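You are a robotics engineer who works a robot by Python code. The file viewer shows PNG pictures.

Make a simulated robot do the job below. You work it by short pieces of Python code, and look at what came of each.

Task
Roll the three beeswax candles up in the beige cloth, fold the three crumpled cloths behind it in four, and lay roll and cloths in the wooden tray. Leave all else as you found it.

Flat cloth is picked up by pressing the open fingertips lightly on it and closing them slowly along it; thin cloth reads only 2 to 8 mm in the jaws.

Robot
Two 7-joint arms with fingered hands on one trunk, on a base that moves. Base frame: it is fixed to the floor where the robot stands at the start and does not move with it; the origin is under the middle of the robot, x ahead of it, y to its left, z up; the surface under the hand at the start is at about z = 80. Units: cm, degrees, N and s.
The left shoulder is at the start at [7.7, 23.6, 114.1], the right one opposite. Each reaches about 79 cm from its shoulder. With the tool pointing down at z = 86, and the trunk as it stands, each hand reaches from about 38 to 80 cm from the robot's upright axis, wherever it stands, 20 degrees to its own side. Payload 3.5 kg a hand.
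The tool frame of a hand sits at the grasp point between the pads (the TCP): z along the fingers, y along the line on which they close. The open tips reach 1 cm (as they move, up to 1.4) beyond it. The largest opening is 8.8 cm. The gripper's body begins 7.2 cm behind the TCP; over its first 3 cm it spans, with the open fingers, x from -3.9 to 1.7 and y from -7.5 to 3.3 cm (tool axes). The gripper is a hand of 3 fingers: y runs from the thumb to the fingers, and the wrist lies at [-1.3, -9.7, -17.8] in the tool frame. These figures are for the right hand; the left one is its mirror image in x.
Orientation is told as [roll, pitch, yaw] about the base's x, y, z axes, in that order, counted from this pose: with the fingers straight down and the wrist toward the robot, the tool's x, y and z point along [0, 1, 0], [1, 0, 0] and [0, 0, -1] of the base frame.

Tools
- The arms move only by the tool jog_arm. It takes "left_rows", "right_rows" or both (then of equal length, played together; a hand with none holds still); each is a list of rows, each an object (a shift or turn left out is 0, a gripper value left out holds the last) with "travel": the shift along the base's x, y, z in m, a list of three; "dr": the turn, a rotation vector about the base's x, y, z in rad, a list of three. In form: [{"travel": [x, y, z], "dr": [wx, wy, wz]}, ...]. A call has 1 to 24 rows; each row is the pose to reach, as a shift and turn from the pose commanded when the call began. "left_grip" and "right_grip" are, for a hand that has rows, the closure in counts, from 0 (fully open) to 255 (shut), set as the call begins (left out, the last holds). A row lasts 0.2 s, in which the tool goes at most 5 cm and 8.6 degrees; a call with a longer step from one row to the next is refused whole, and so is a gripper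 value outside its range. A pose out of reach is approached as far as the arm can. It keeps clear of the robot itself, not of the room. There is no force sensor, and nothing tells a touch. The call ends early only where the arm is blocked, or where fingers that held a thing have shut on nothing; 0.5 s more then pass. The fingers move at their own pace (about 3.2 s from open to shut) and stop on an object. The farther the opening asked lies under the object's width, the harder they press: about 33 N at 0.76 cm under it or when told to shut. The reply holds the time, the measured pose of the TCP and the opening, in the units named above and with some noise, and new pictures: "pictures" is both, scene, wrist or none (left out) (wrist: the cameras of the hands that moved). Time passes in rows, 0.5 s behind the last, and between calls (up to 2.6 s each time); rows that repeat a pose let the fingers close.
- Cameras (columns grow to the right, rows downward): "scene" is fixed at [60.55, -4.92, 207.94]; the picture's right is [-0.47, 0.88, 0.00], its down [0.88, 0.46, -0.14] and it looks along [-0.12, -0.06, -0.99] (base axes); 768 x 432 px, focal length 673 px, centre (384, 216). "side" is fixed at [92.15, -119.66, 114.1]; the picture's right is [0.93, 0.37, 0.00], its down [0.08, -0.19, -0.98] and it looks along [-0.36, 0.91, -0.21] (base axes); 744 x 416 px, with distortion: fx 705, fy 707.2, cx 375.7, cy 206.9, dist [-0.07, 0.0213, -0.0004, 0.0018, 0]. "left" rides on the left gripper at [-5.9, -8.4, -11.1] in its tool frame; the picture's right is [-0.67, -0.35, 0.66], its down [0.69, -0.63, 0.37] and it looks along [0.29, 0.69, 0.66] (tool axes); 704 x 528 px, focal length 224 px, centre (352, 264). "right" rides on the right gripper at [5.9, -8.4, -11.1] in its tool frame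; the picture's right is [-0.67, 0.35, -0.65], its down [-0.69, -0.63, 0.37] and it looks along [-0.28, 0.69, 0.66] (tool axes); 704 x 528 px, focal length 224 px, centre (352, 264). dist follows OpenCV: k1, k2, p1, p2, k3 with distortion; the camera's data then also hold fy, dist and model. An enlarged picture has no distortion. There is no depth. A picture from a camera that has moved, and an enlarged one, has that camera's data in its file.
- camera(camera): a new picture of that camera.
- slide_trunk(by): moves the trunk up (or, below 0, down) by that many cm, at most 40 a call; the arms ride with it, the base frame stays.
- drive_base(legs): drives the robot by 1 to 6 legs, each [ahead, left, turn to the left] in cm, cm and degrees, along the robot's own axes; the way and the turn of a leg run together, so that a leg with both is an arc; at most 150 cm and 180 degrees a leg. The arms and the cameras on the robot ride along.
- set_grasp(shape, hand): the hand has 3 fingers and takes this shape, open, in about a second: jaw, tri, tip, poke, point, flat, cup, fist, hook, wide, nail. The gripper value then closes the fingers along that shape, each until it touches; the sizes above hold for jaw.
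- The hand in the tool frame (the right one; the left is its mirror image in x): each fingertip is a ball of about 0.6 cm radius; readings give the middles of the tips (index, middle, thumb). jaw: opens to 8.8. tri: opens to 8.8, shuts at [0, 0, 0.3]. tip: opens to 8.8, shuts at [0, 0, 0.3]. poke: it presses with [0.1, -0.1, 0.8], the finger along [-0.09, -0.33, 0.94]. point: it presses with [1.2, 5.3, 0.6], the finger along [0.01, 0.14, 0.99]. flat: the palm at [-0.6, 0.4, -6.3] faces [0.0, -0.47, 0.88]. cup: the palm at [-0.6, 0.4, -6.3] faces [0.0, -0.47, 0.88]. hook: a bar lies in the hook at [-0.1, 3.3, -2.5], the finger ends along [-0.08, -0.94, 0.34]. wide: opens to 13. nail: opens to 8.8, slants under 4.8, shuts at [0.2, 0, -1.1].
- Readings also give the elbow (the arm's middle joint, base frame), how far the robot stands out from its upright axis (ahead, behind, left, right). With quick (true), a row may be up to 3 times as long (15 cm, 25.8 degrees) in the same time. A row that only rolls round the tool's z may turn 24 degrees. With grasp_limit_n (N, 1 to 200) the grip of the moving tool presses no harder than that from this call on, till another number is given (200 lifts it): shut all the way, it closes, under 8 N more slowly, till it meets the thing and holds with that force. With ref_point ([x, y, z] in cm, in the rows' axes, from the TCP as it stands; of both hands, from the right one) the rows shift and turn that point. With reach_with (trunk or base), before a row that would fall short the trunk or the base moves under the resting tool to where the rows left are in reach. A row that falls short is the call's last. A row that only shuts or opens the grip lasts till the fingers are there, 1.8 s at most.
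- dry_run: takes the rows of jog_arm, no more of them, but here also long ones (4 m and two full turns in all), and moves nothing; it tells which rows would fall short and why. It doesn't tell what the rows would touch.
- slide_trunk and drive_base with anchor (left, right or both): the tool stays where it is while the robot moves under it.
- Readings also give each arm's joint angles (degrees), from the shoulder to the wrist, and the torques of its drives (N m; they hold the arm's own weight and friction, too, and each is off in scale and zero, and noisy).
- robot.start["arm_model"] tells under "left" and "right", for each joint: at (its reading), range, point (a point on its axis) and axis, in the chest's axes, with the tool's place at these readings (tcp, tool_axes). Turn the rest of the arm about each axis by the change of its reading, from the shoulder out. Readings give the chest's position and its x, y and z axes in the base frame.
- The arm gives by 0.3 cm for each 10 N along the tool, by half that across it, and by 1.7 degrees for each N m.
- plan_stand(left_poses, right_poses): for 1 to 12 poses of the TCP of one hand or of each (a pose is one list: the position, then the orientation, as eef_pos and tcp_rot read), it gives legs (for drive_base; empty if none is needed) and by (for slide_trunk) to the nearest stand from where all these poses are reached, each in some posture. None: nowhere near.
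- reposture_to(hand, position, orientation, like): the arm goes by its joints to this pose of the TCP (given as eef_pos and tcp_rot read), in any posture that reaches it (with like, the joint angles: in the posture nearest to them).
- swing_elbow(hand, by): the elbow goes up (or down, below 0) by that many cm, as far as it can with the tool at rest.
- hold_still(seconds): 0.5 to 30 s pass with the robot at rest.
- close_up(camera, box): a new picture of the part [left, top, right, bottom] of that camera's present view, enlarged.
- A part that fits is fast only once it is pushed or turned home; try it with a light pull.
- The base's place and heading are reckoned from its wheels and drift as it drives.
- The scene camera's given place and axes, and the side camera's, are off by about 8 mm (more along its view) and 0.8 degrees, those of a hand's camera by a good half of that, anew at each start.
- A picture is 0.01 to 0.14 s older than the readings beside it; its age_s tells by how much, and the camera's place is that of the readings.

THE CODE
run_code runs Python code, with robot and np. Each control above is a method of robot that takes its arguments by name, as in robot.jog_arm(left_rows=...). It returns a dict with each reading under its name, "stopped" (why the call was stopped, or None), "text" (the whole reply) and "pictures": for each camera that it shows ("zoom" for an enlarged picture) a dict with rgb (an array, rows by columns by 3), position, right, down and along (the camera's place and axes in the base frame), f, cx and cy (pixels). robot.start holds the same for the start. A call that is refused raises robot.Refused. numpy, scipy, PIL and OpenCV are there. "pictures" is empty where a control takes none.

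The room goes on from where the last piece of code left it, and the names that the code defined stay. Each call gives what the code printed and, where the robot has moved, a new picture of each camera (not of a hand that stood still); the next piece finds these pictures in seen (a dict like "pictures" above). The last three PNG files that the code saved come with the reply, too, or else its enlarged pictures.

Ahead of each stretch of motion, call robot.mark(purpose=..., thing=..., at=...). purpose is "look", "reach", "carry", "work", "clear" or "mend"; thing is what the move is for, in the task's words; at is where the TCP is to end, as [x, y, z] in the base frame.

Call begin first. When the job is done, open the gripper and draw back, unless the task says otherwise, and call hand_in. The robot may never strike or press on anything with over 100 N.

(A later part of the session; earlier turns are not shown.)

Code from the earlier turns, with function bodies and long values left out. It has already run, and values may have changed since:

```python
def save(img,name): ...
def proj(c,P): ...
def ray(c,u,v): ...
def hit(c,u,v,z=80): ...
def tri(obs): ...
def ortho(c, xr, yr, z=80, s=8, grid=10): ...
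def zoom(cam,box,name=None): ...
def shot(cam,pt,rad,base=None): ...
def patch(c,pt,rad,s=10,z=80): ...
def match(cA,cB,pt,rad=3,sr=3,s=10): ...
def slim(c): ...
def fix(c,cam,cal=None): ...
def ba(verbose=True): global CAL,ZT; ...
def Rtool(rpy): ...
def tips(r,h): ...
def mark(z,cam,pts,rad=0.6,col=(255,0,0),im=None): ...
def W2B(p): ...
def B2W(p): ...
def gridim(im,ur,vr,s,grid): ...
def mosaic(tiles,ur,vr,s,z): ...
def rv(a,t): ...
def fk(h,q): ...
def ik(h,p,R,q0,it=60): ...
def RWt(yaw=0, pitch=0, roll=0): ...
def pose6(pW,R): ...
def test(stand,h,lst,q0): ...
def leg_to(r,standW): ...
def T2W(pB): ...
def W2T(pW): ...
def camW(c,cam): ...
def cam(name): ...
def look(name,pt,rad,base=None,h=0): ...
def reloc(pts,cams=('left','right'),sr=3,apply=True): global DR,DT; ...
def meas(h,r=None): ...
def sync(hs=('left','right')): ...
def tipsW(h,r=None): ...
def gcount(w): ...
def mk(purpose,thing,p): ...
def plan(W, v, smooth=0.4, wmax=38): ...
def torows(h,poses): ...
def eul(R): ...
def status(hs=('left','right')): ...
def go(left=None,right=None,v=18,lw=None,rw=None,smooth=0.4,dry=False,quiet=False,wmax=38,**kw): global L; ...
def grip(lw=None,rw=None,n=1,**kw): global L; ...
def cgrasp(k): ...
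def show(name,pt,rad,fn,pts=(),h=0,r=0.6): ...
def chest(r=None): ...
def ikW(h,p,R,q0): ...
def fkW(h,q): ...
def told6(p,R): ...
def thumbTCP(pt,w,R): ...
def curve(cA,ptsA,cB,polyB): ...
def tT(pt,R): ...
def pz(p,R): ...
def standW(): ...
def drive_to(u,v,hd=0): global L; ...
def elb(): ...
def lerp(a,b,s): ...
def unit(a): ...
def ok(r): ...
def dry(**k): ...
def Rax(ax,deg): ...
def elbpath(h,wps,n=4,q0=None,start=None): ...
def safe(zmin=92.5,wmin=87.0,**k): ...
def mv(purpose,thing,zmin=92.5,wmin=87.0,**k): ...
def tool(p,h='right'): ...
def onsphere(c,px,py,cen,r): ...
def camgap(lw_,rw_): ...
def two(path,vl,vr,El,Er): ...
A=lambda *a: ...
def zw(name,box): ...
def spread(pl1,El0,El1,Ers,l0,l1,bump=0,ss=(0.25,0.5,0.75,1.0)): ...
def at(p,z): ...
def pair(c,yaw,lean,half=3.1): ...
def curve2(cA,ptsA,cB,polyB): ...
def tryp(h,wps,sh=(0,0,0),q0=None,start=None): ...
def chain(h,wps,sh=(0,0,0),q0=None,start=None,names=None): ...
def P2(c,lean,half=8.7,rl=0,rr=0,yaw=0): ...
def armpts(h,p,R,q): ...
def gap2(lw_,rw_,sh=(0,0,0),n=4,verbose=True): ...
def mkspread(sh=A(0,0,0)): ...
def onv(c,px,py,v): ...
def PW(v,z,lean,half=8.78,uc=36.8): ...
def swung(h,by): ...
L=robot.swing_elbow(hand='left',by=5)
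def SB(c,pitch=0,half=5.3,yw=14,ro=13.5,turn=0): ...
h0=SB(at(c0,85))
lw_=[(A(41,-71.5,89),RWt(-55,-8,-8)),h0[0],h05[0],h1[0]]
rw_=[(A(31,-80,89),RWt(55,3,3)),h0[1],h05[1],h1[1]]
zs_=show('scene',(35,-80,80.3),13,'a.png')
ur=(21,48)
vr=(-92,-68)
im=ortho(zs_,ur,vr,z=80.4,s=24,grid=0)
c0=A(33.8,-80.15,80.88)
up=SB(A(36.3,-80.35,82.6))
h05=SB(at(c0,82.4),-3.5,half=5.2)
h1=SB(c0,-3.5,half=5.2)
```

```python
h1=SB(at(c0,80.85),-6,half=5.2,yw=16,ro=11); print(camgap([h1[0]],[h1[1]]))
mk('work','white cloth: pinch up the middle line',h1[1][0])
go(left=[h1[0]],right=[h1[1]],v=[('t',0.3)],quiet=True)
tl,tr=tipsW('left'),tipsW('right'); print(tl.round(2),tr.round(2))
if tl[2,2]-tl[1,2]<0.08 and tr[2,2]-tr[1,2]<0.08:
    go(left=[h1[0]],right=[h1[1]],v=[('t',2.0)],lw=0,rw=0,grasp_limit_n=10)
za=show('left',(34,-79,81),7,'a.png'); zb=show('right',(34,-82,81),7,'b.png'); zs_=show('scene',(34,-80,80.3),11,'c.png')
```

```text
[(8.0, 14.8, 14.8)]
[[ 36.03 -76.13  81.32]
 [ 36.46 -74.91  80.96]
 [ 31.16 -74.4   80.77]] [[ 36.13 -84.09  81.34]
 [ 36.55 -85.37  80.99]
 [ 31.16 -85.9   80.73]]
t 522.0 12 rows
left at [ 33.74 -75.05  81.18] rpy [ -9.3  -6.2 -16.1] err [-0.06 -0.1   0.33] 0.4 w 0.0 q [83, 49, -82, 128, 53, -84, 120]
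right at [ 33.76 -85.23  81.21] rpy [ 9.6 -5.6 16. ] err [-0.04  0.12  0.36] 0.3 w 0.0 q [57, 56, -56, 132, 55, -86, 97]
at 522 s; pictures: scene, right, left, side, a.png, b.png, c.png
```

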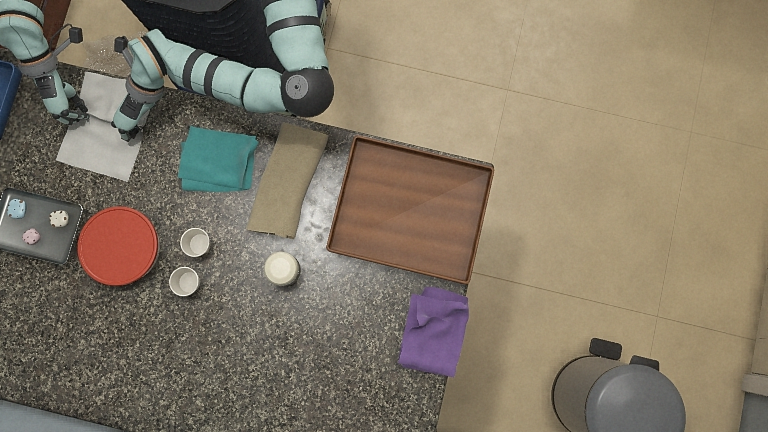

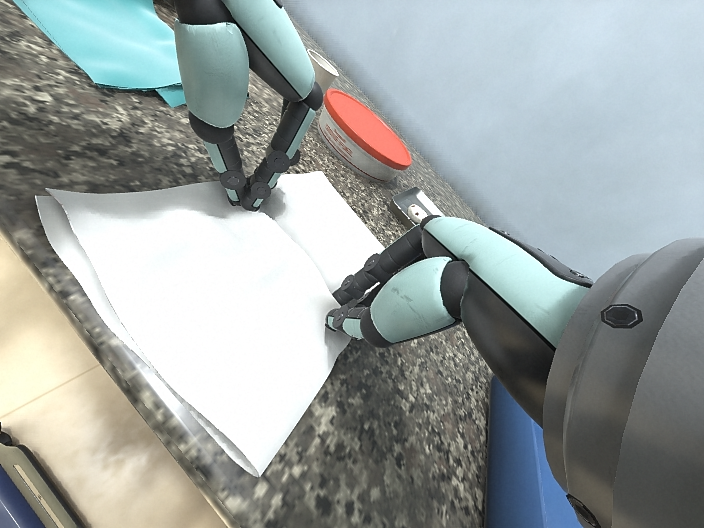

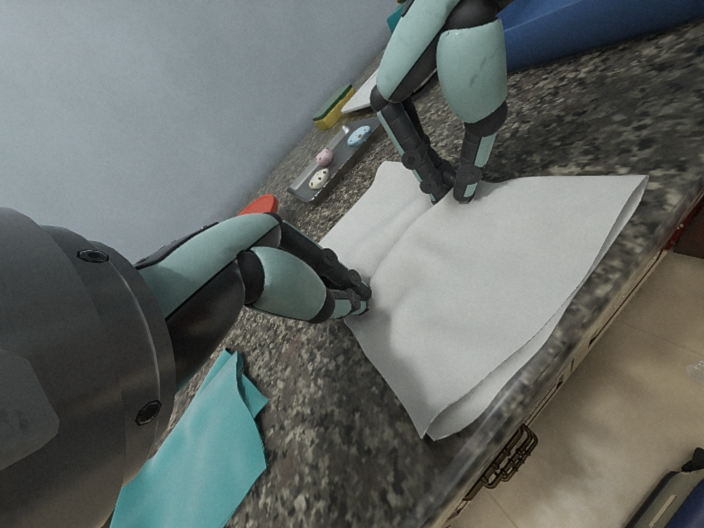

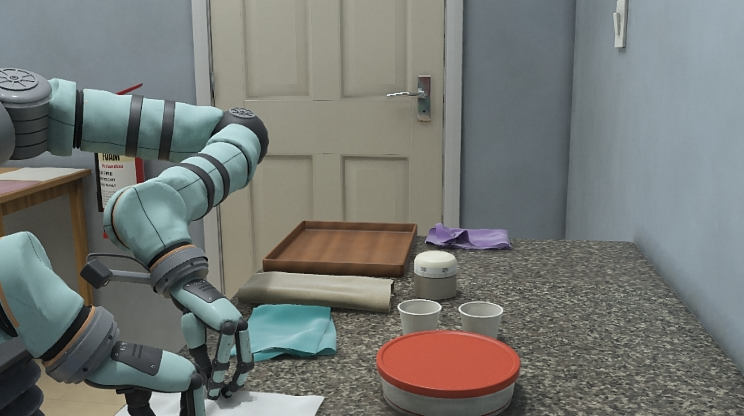

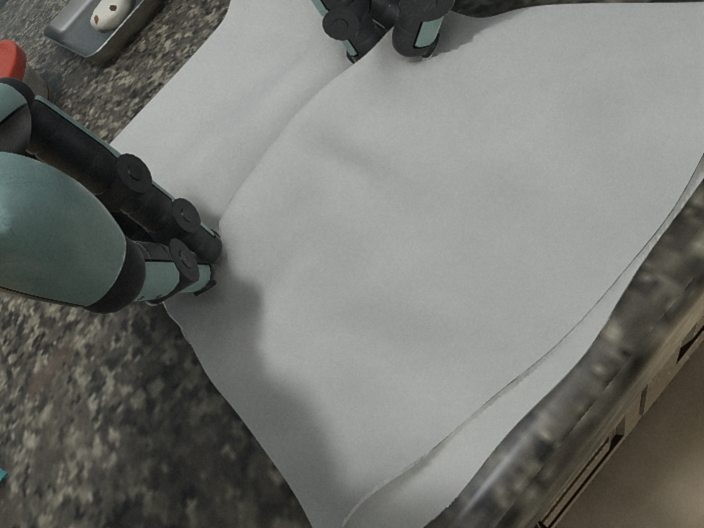

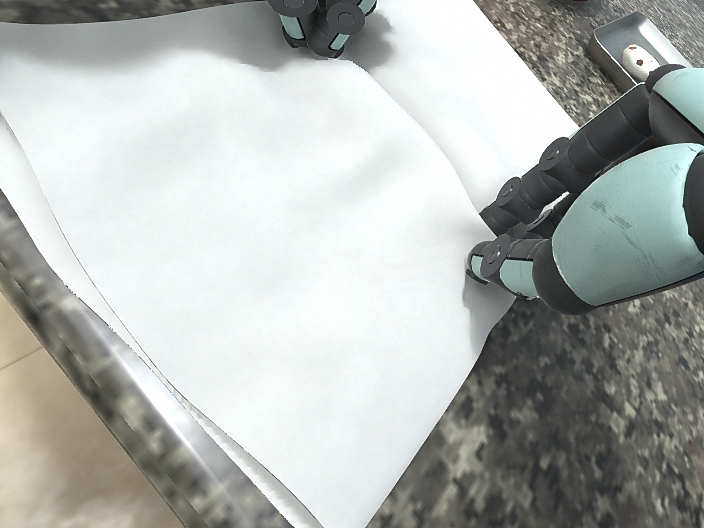

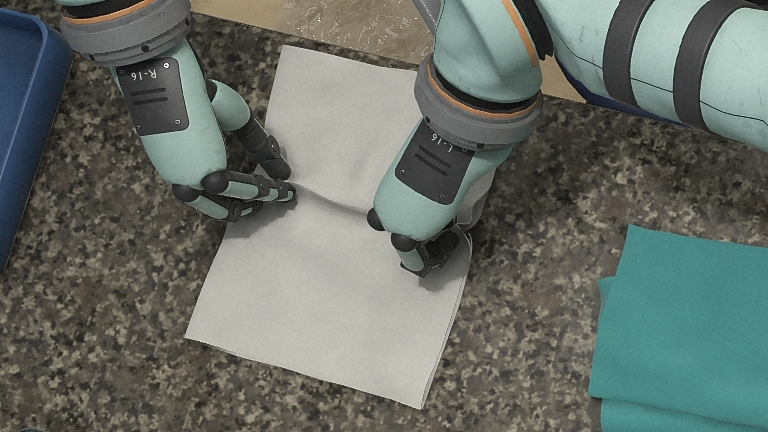

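```python
print(L['left_fingertips'],L['right_fingertips'])
zs_=show('scene',(35,-80,80.3),12,'a.png')
ur=(21,48); vr=(-92,-68)
im=ortho(zs_,ur,vr,z=80.4,s=24,grid=0); save(gridim(im,ur,vr,24,2),'a.png')
zl=show('left',(33.8,-85.2,81),2.5,'b.png',h=1); zr=show('right',(33.8,-75,81),2.5,'c.png',h=1)
```

```text
[[-0.81, -0.07, 0.18], [0.89, 0.44, 0.29], [-0.01, -0.4, 0.26]] [[0.65, 0.26, 0.37], [-0.98, -0.23, 0.29], [0.13, -1.16, 0.29]]
at 522 s; pictures: a.png, b.png, c.png
```

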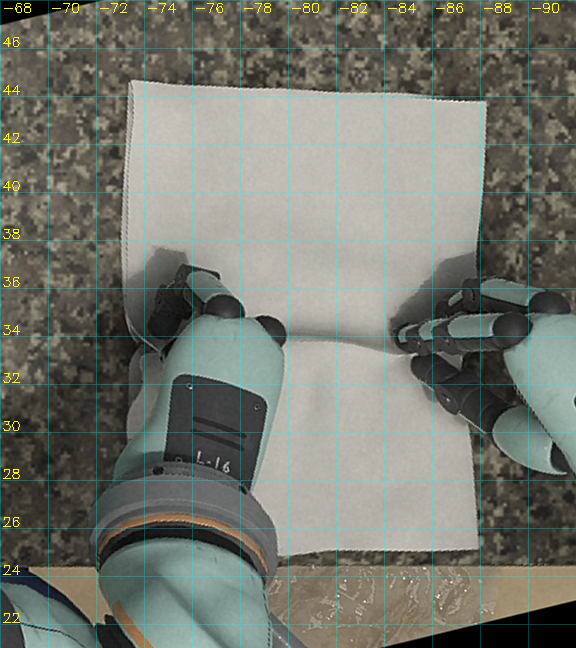

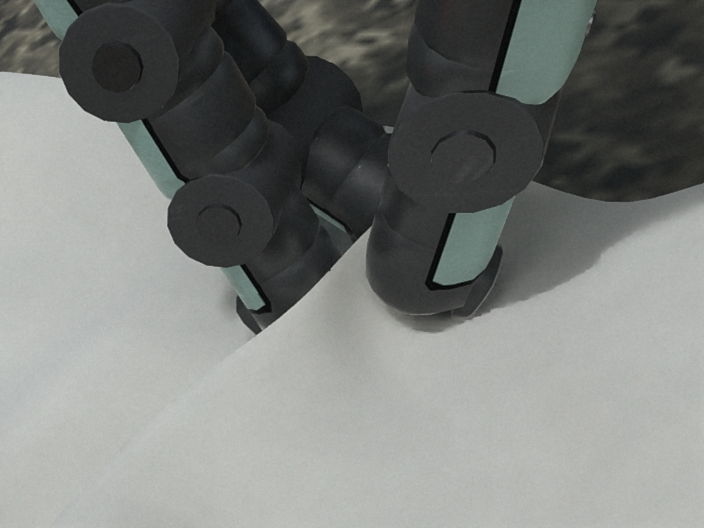

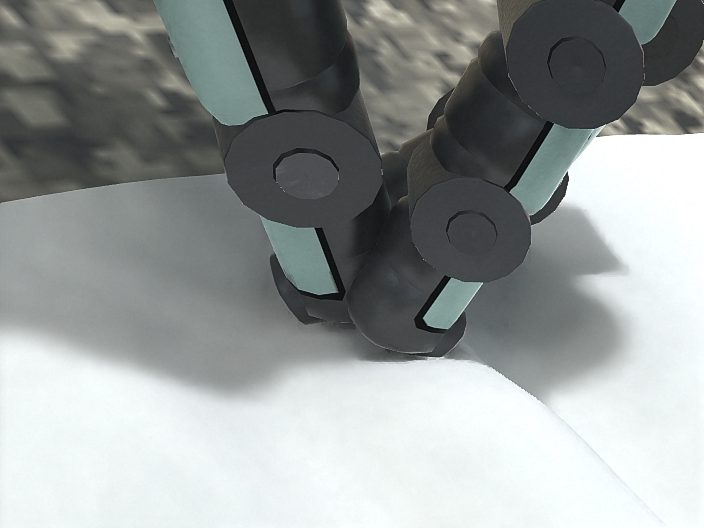

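```python
def SB2(c,pitch=-6,turn=0,half=5.2): return SB(c,pitch,half=half,yw=16,ro=11,turn=turn)
h=SB2(A(33.9,-80.15,85.0))
mv('work','white cloth: second fold',left=[h[0]],right=[h[1]],v=4)
zl=show('left',(33.8,-81,83),6,'a.png',h=2); zr=show('right',(33.8,-78,83),6,'b.png',h=2); zs_=show('side',(34,-78,84),7,'c.png',h=3)
print(L['left_fingertips'],L['right_fingertips'])
```

```text
left lowest elbow [ 25. -40. 103.] wrist [ 24. -68.  98.] ikerr 0.0 q [88, 51, -80, 129, 61, -85, 119]
right lowest elbow [  17. -120.   96.] wrist [ 24. -92.  98.] ikerr 0.0 q [62, 58, -53, 134, 63, -88, 98]
dry OK
t 524.0 8 rows
left at [ 33.9  -74.98  84.95] rpy [ -9.3  -5.9 -16. ] err [-0.   -0.03 -0.05] 0.2 w 0.0 q [89, 51, -80, 130, 60, -86, 121]
right at [ 34.   -85.3   84.94] rpy [ 9.5 -5.5 15.9] err [ 0.1   0.05 -0.06] 0.4 w 0.0 q [62, 58, -53, 135, 64, -90, 100]
elbows [ 25. -39. 106.] [  18. -120.   98.]
[[-0.81, -0.07, 0.18], [0.87, 0.43, 0.46], [-0.01, -0.4, 0.26]] [[0.84, 0.01, 0.3], [-0.95, -0.34, 0.31], [0.08, -1.03, 0.35]]
at 525 s; pictures: scene, right, left, side, a.png, b.png, c.png
```

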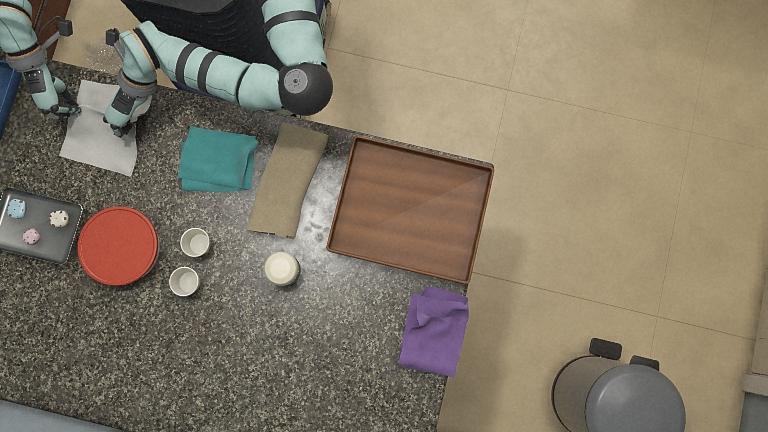

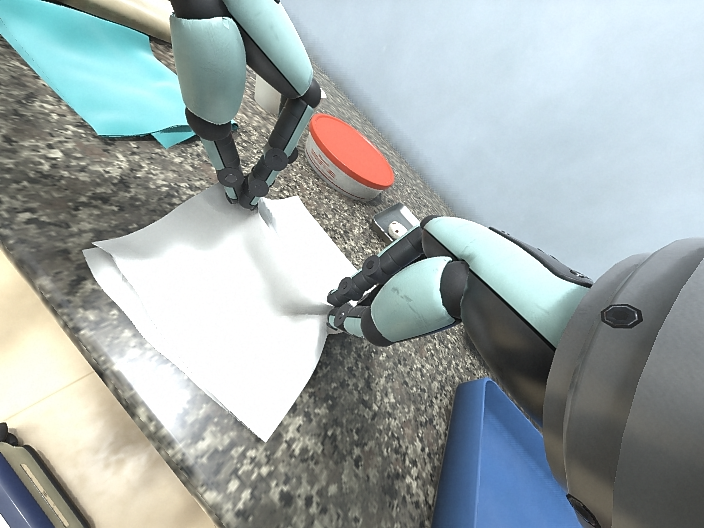

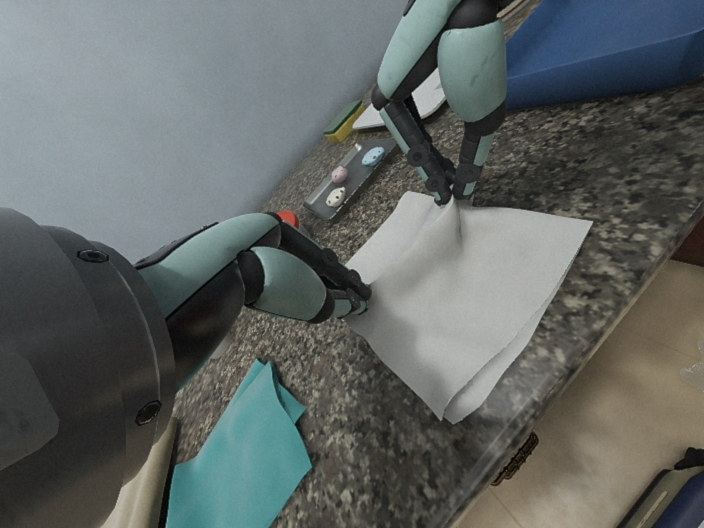

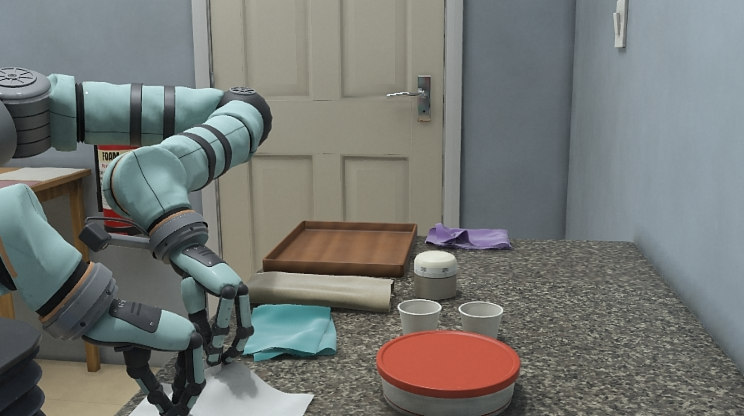

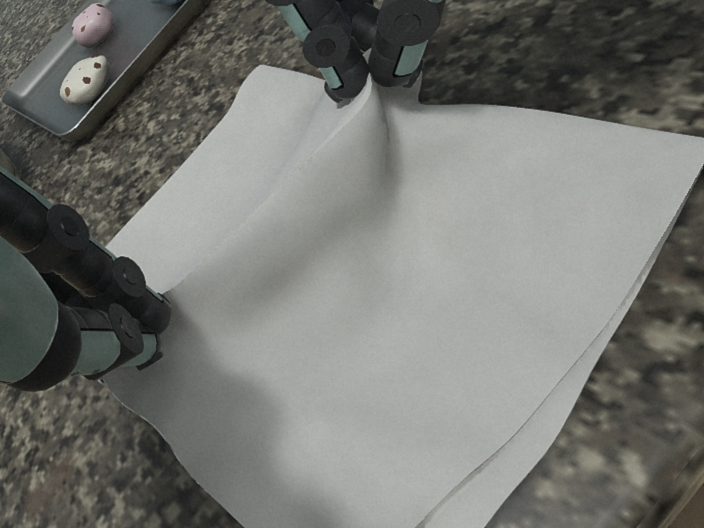

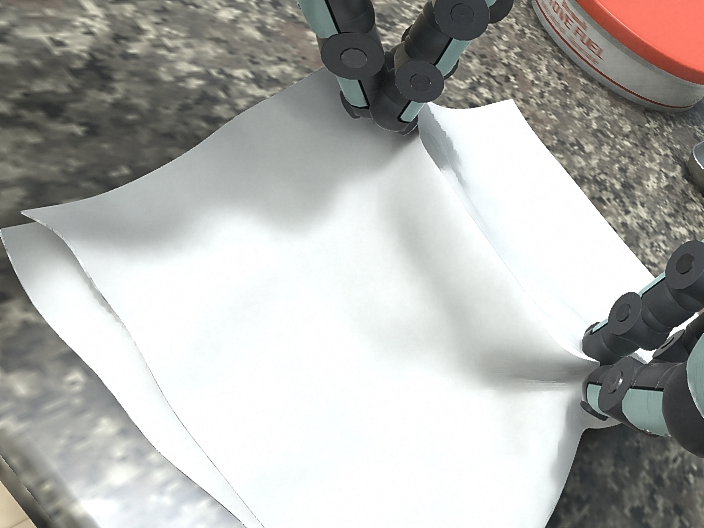

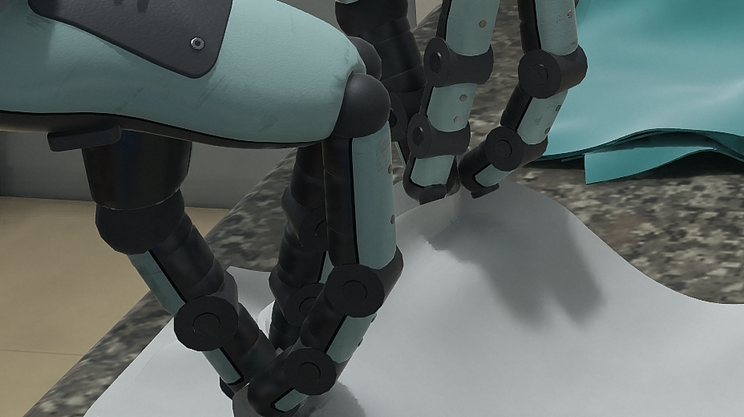

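```python
hs=[SB2(A(34,-80,92)),SB2(A(35,-76,96),-3)]
mv('work','white cloth: second fold',left=[h[0] for h in hs],right=[h[1] for h in hs],v=[6,9])
zl=show('left',(35,-76,90),8,'a.png',h=5); zt=show('scene',(35,-76,90),8,'b.png',h=3); zs_=show('side',(35,-77,90),8,'c.png',h=7)
print(L['left_fingertips'],L['right_fingertips'])
```

```text
left lowest elbow [ 25. -39. 107.] wrist [ 24. -68. 103.] ikerr 0.0 q [100, 65, -71, 131, 86, -81, 107]
right lowest elbow [  19. -120.   99.] wrist [ 24. -92. 103.] ikerr 0.0 q [84, 54, -51, 128, 90, -101, 107]
dry OK
t 529.0 12 rows
left at [ 35.03 -70.8   95.95] rpy [-10.   -2.9 -16.1] err [ 0.03  0.   -0.05] 0.2 w 0.0 q [100, 65, -70, 131, 87, -82, 107]
right at [ 35.06 -81.11  95.99] rpy [10.  -2.9 16.4] err [ 0.06  0.09 -0.01] 0.4 w 0.0 q [85, 54, -51, 129, 90, -101, 107]
elbows [ 22. -35. 114.] [  24. -116.  106.]
[[-0.82, -0.05, 0.32], [0.87, 0.43, 0.46], [-0.01, -0.4, 0.26]] [[0.84, 0.01, 0.3], [-0.95, -0.34, 0.31], [0.08, -1.03, 0.35]]
at 530 s; pictures: scene, right, left, side, a.png, b.png, c.png
```

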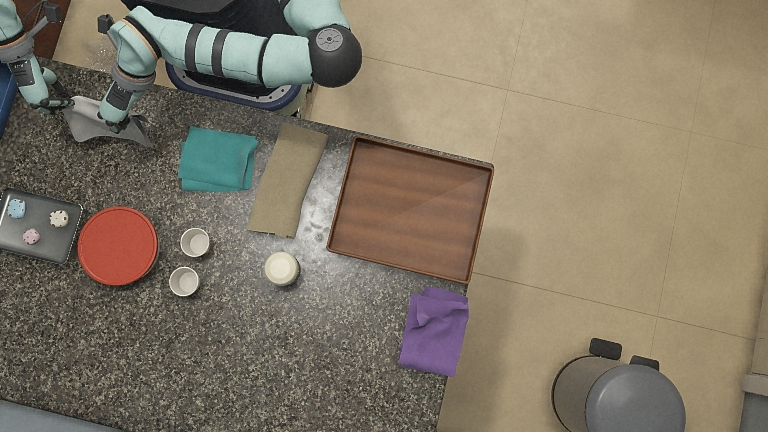

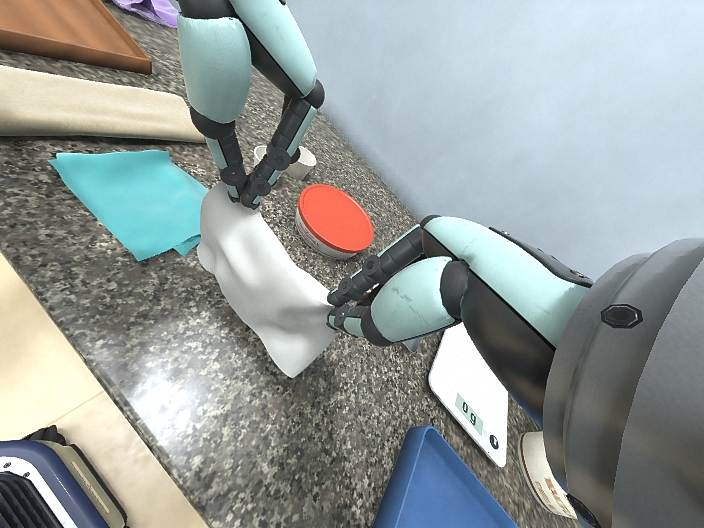

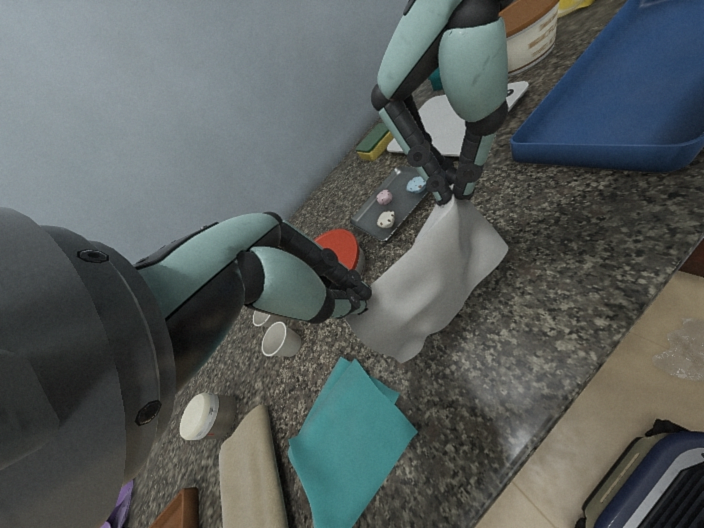

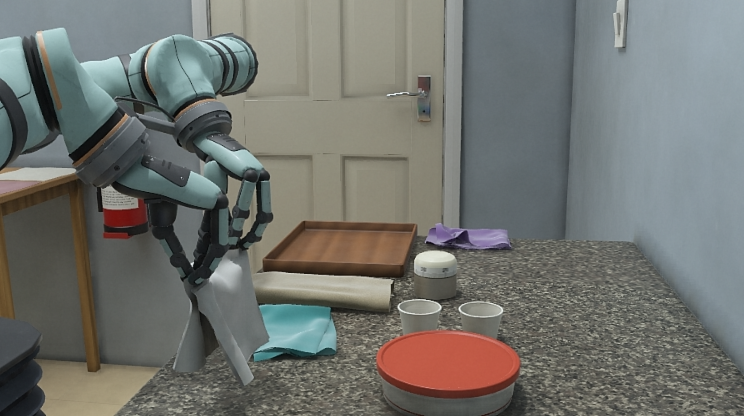

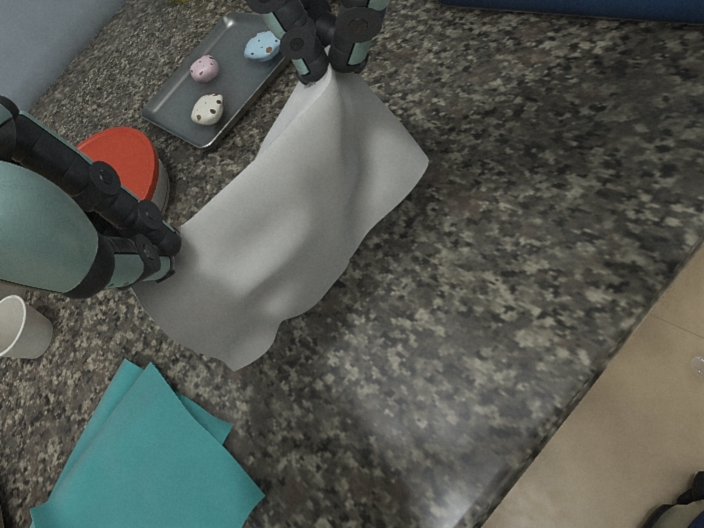

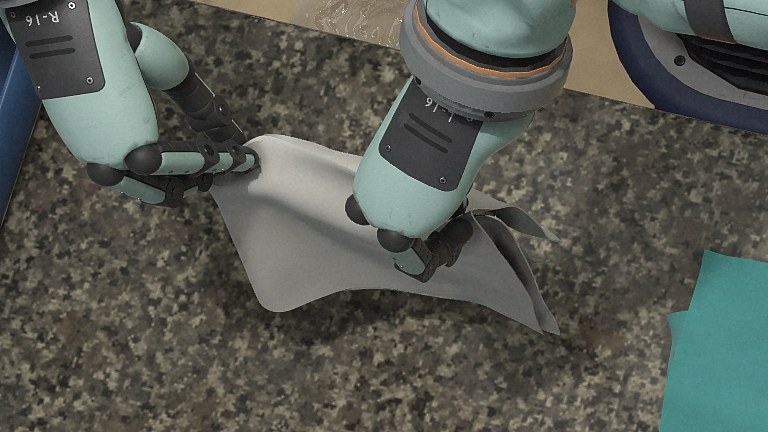

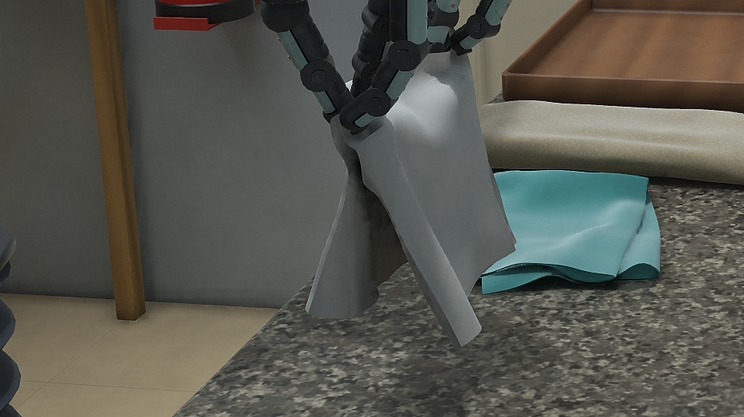

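```python
h=SB2(A(38,-72,98.5),-22)
if mv('carry','white cloth',left=[h[0]],right=[h[1]],v=10):
    mk('carry','white cloth',h[1][0]+A(0,54,0))
    drive_to(-12.2,-23.2,0); sync(); status(); elb()
    reloc([(54,-20),(54,-30),(62,-22),(70,-24),(53,-48),(61,-48),(62,-32),(68,-40),(76,-40),(67,-53),(70,-18),(52,-24)]); sync(); status()
    zl=show('left',(38,-18,86),12,'a.png',h=3); zt=show('scene',(37,-18.5,81),15,'b.png'); zs_=show('side',(38,-19,90),11,'c.png',h=9)
```

```text
left lowest elbow [ 19. -31. 113.] wrist [ 24. -60. 111.] ikerr 0.0 q [94, 74, -68, 138, 65, -79, 106]
right lowest elbow [  26. -112.  105.] wrist [ 24. -84. 111.] ikerr 0.0 q [86, 46, -55, 129, 69, -105, 110]
dry OK
t 531.6 5 rows
left at [ 38.05 -66.8   98.49] rpy [ -4.5 -21.3 -17.3] err [ 0.05 -0.   -0.01] 0.3 w 0.0 q [94, 74, -67, 138, 65, -79, 106]
right at [ 38.11 -77.16  98.44] rpy [  4.6 -21.1  17.5] err [ 0.11  0.04 -0.06] 0.3 w 0.0 q [87, 46, -55, 129, 69, -105, 111]
elbows [ 19. -31. 113.] [  26. -112.  105.]
[0.06047232969527313, 53.60059667611223, 0.22837435659495575]
None 534.9 (array([-12.26350665, -22.18313705]), np.float64(-0.3283743565949554))
left at [ 37.92 -12.8   98.51] rpy [ -4.4 -21.2 -17.2] err [0. 0. 0.] 0.0 w 0.0 q [94, 74, -67, 138, 65, -79, 106]
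right at [ 38.02 -23.18  98.46] rpy [  4.7 -21.1  17.6] err [0. 0. 0.] 0.0 w 0.0 q [87, 46, -55, 129, 69, -105, 110]
elbows [ 19.  23. 113.] [ 26. -58. 105.]
left (70, -24) 0.9 [0.39 0.42]
left (53, -48) 0.97 [0.51 0.22]
right (54, -30) 0.83 [0.32 0.42]
right (53, -48) 0.97 [0.47 0.4 ]
right (62, -32) 0.66 [0.31 0.46]
right (67, -53) 0.92 [0.48 0.55]
right (70, -18) 0.96 [0.23 0.57]
turn 0.4411313427965731 res [0.10068348 0.149659  ] 0.06440749559718106
left at [ 38.13 -12.55  98.51] rpy [ -4.4 -21.2 -16.8] err [0. 0. 0.] 0.0 w 0.0 q [94, 74, -67, 138, 65, -79, 106]
right at [ 38.31 -22.93  98.46] rpy [  4.7 -21.1  18. ] err [0. 0. 0.] 0.0 w 0.0 q [87, 46, -55, 129, 69, -105, 110]
at 535 s; pictures: scene, right, left, side, a.png, b.png, c.png
```

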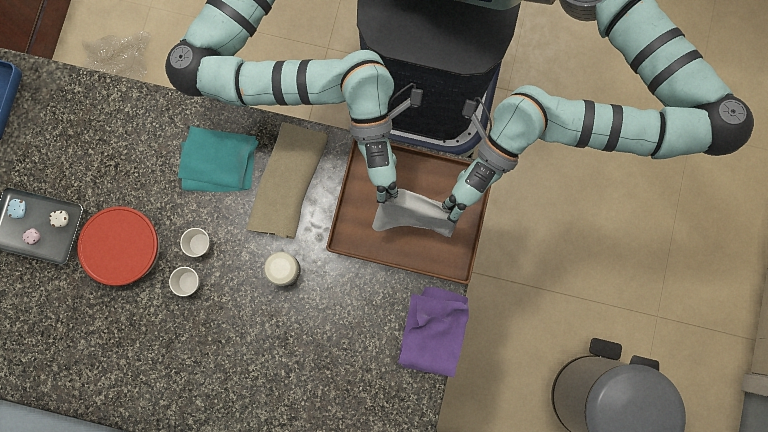

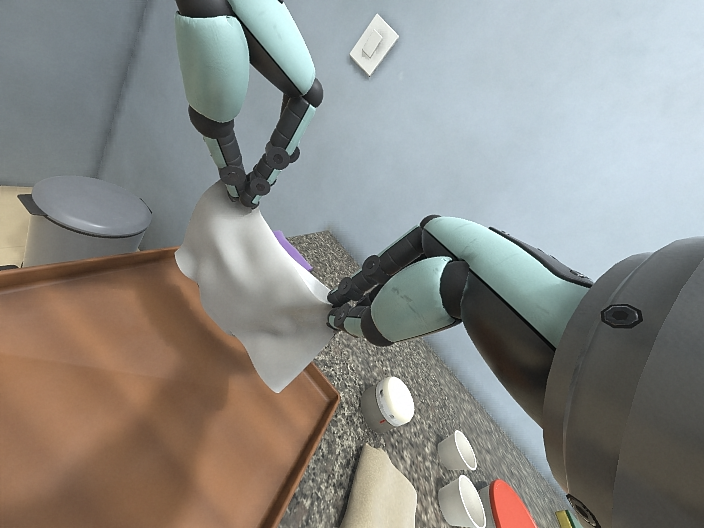

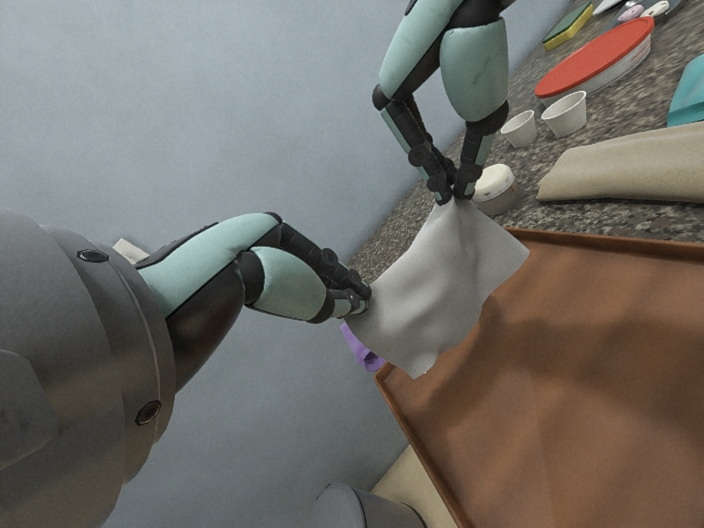

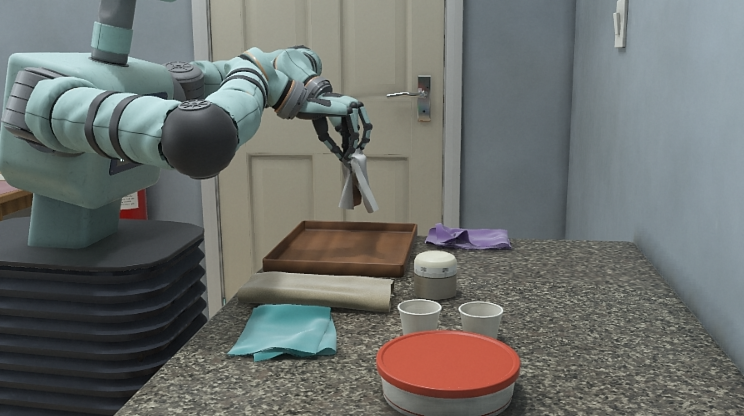

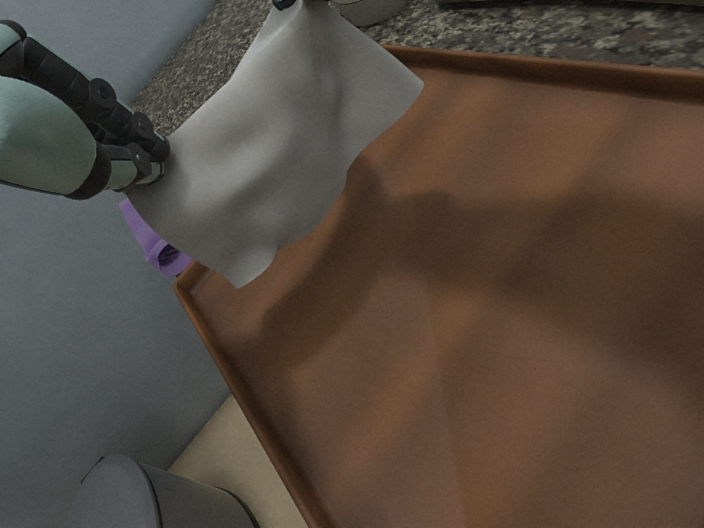

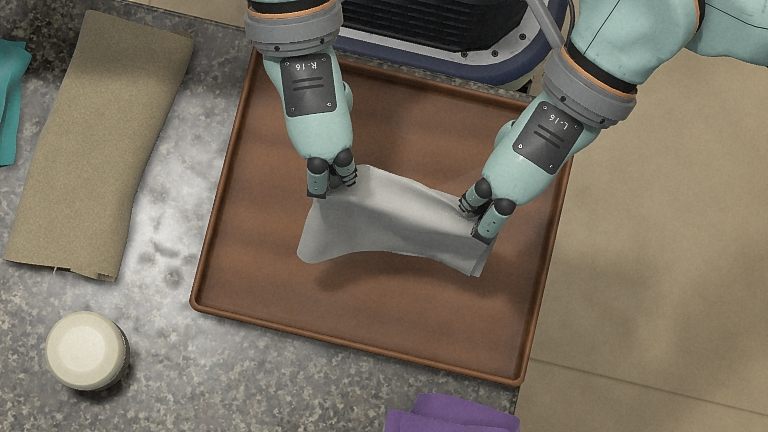

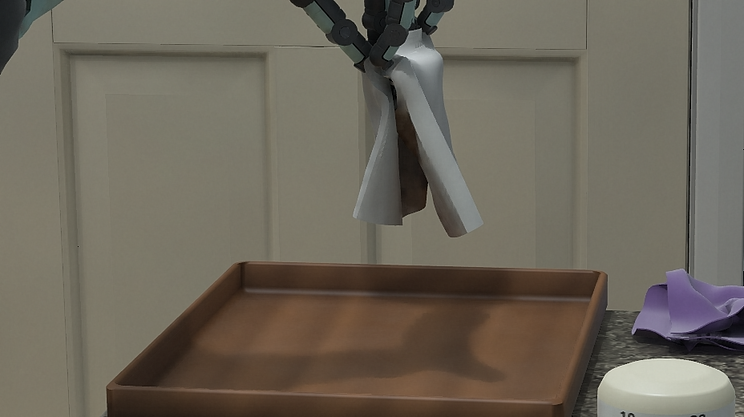

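```python
for p in [(353,217),(402,224),(425,207),(455,237),(483,224)]: print(p,onv(zs_,*p,-25.2).round(1),onv(zs_,*p,-11).round(1))
print(tri([(zl,424,84),(zs_,353,217)]))
cL=cam('left'); cR=cam('right')
for a,b in [((415,378),(175,255)),((529,252),(279,392)),((440,352),(192,283))]: print(tri([(cL,*a),(cR,*b)]))
ur=(22,52); vr=(-52,0)
im=ortho(zt,ur,vr,z=82.3,s=16,grid=0); save(gridim(im,ur,vr,16,2),'a.png')
```

```text
(353, 217) [ 37.  -25.2  89.9] [ 34.2 -11.   86.8]
(402, 224) [ 39.6 -25.2  89.5] [ 37.1 -11.   86.4]
(425, 207) [ 40.8 -25.2  90.5] [ 38.5 -11.   87.4]
(455, 237) [ 42.4 -25.2  88.9] [ 40.2 -11.   85.7]
(483, 224) [ 43.8 -25.2  89.6] [ 41.9 -11.   86.5]
(array([ 36.85095556, -24.2303878 ,  89.65217764]), [0.02, 0.02])
(array([ 37.91172406, -10.41973204,  89.09854339]), [0.01, 0.01])
(array([ 37.42512238, -24.5828715 ,  89.08587866]), [0.07, 0.07])
(array([ 37.46352196, -13.43579362,  89.29470938]), [0.06, 0.06])
at 535 s; pictures: a.png
```

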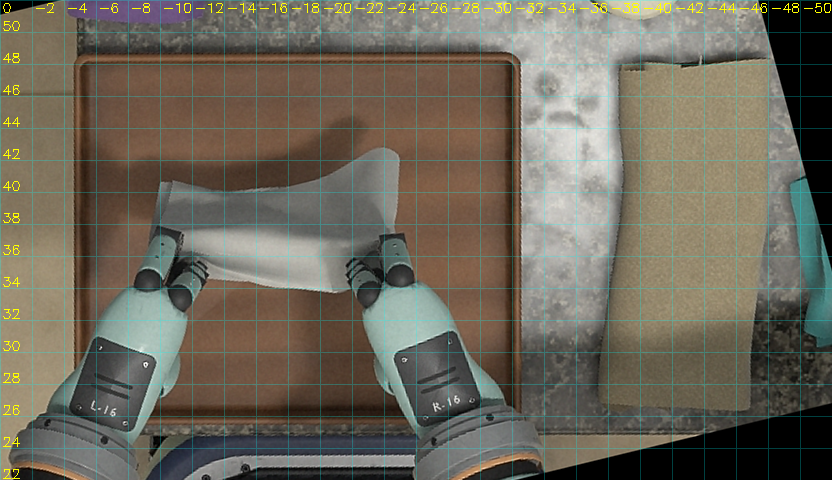

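```python
path=[(39.0,91.2,-22),(37.8,90.1,-22),(34.8,89.7,-20),(32.2,87.9,-16),(30.0,85.0,-12),(28.8,82.3,-8)]
hs=[SB2(A(u,-18.2,z),p) for u,z,p in path]
lw_=[h[0] for h in hs]; rw_=[h[1] for h in hs]; print(camgap(lw_,rw_)); gap2(lw_,rw_)
if mv('carry','white cloth: lay it folded in the tray',left=lw_,right=rw_,v=[10,6,6,7,7,5]):
    zl=show('left',(33,-18,81),8,'a.png'); zt=show('scene',(35,-18.5,81),12,'b.png'); zs_=show('side',(34,-19,83),9,'c.png',h=4)
```

```text
[(8.0, 14.8, 14.8), (8.0, 14.8, 14.8), (8.0, 14.8, 14.8), (8.0, 14.8, 14.8), (8.0, 14.8, 14.8), (8.0, 14.8, 14.8)]
gap 3.0 L [ 39. -13.  91.] [83, 68, -72, 135, 48, -76, 108] [ 20.  22. 107.] R [ 39. -23.  91.] [77, 45, -61, 128, 53, -98, 108] [ 25. -59. 100.]
gap 3.0 L [ 38. -13.  90.] [81, 68, -72, 137, 46, -78, 110] [ 20.  22. 107.] R [ 38. -23.  90.] [75, 45, -62, 130, 51, -100, 110] [ 25. -59.  99.]
gap 3.0 L [ 35. -13.  90.] [80, 69, -72, 142, 48, -83, 114] [ 19.  23. 107.] R [ 35. -23.  90.] [74, 44, -62, 134, 55, -106, 115] [ 24. -59.  98.]
gap 3.0 L [ 32. -13.  88.] [74, 67, -69, 142, 51, -87, 114] [ 19.  23. 104.] R [ 32. -23.  88.] [72, 43, -63, 137, 58, -110, 119] [ 24. -59.  97.]
gap 3.0 L [ 30. -13.  85.] [62, 63, -61, 142, 52, -92, 110] [17. 23. 99.] R [ 30. -23.  85.] [69, 42, -66, 138, 57, -110, 121] [ 23. -58.  96.]
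gap 3.0 L [ 29. -13.  82.] [51, 58, -54, 142, 52, -94, 104] [15. 22. 94.] R [ 29. -23.  82.] [67, 41, -68, 137, 56, -108, 121] [ 23. -59.  94.]
left lowest elbow [15. 22. 94.] wrist [20. -6. 98.] ikerr 3.2 q [51, 58, -54, 142, 52, -94, 104]
right lowest elbow [ 23. -59.  94.] wrist [ 18. -31.  98.] ikerr 0.0 q [67, 41, -68, 137, 56, -108, 121]
dry OK
t 539.6 18 rows
left at [ 28.84 -12.87  82.27] rpy [ -9.   -7.9 -16.3] err [ 0.04  0.13 -0.03] 0.3 w 0.0 q [20, 12, -18, 143, 53, -121, 62]
right at [ 28.81 -23.33  82.34] rpy [ 8.6 -7.8 16.1] err [0.01 0.07 0.04] 0.2 w 0.0 q [67, 41, -68, 137, 56, -109, 122]
elbows [ 3.  6. 77.] [ 23. -58.  94.]
at 540 s; pictures: scene, right, left, side, a.png, b.png, c.png
```

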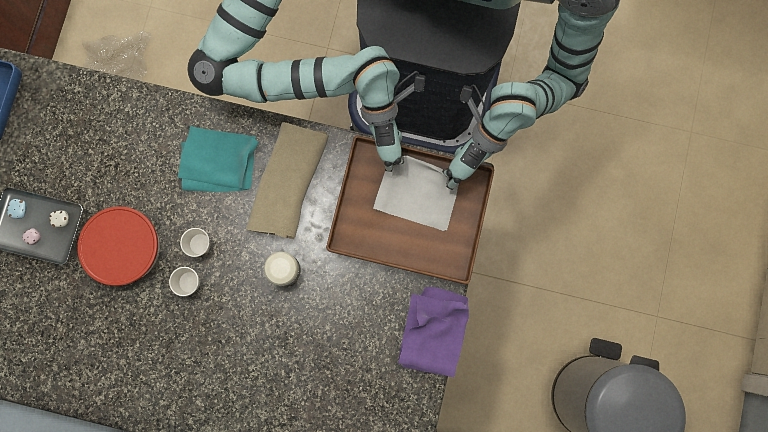

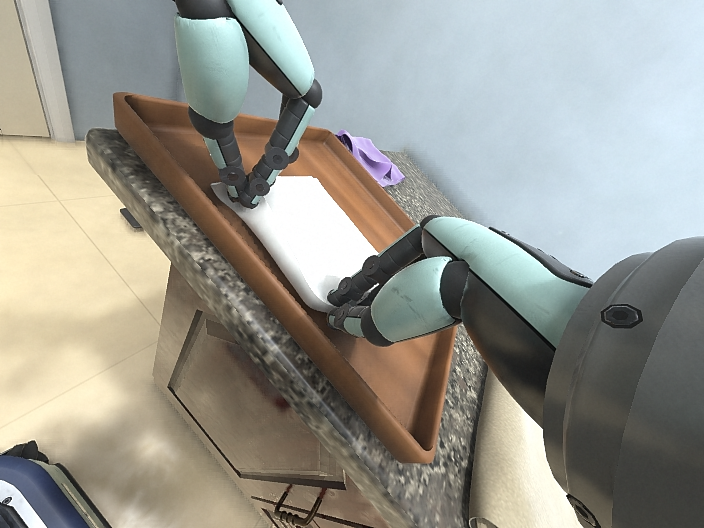

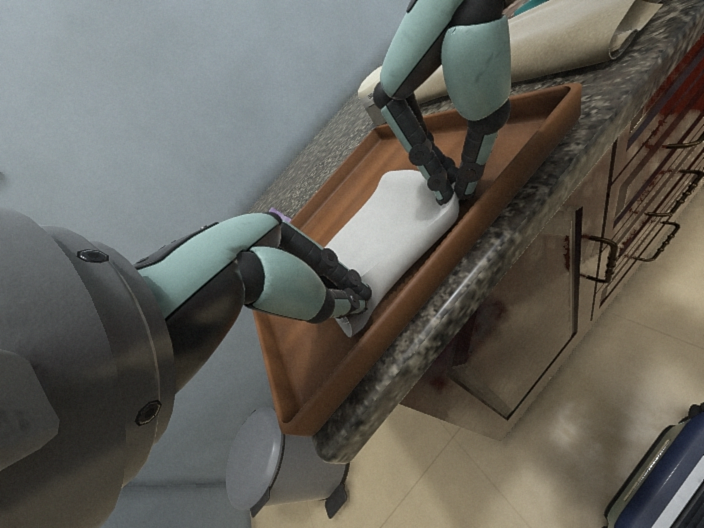

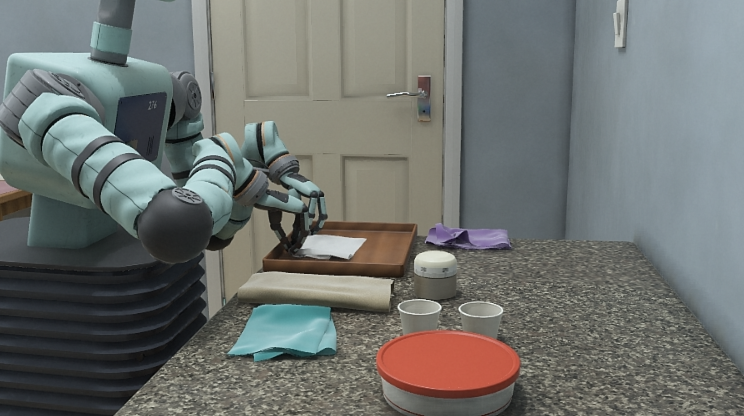

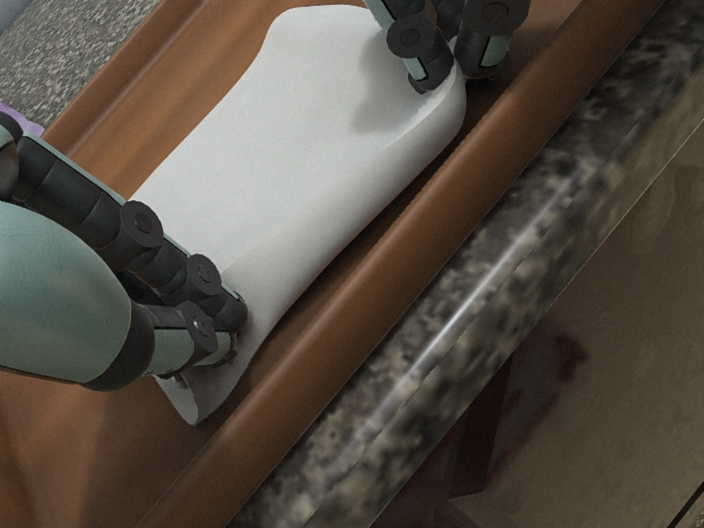

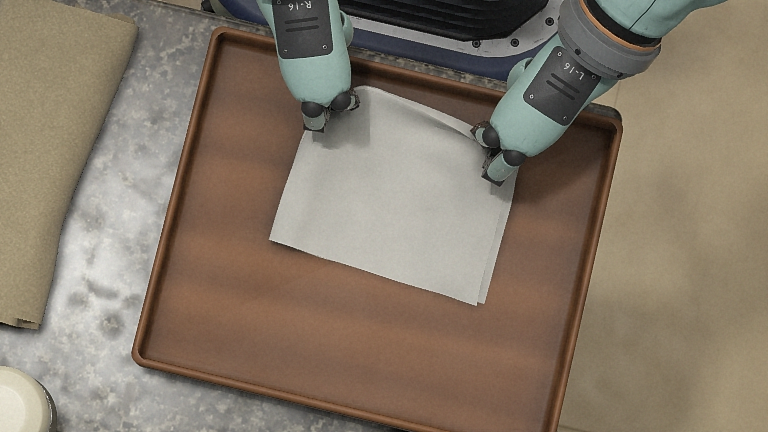

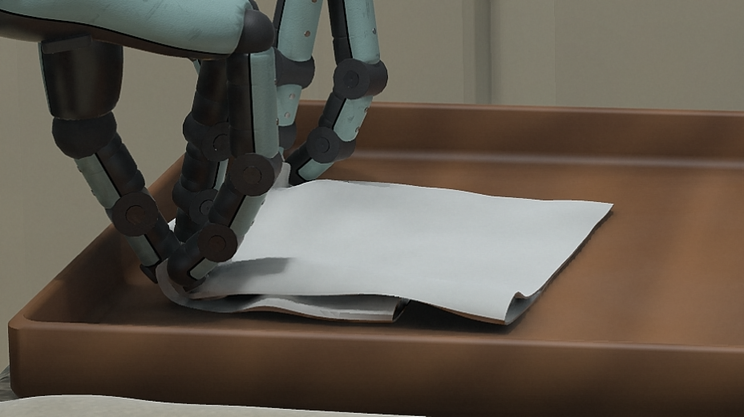

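```python
print([hit(zt,*p,81.2).round(2) for p in [(270,240),(477,305),(485,303)]])
for p in [(395,320),(408,300),(505,324),(525,300),(160,265),(185,303)]: print(p,onv(zs_,*p,-25.5).round(2))
z1=zw('side',[270,225,394,294]); save(z1['rgb'],'a.png')
z2=show('left',(33,-11,81),5,'b.png'); z3=show('right',(33,-11,81),5,'c.png')
```

```text
[array([ 38.63, -25.53,  81.2 ]), array([ 39.62, -11.3 ,  81.2 ]), array([ 39.37, -10.81,  81.2 ])]
(395, 320) [ 35.28 -25.5   80.86]
(408, 300) [ 35.69 -25.5   81.49]
(505, 324) [ 38.56 -25.5   80.86]
(525, 300) [ 39.17 -25.5   81.6 ]
(160, 265) [ 28.24 -25.5   82.31]
(185, 303) [ 28.96 -25.5   81.17]
at 540 s; pictures: a.png, b.png, c.png
```

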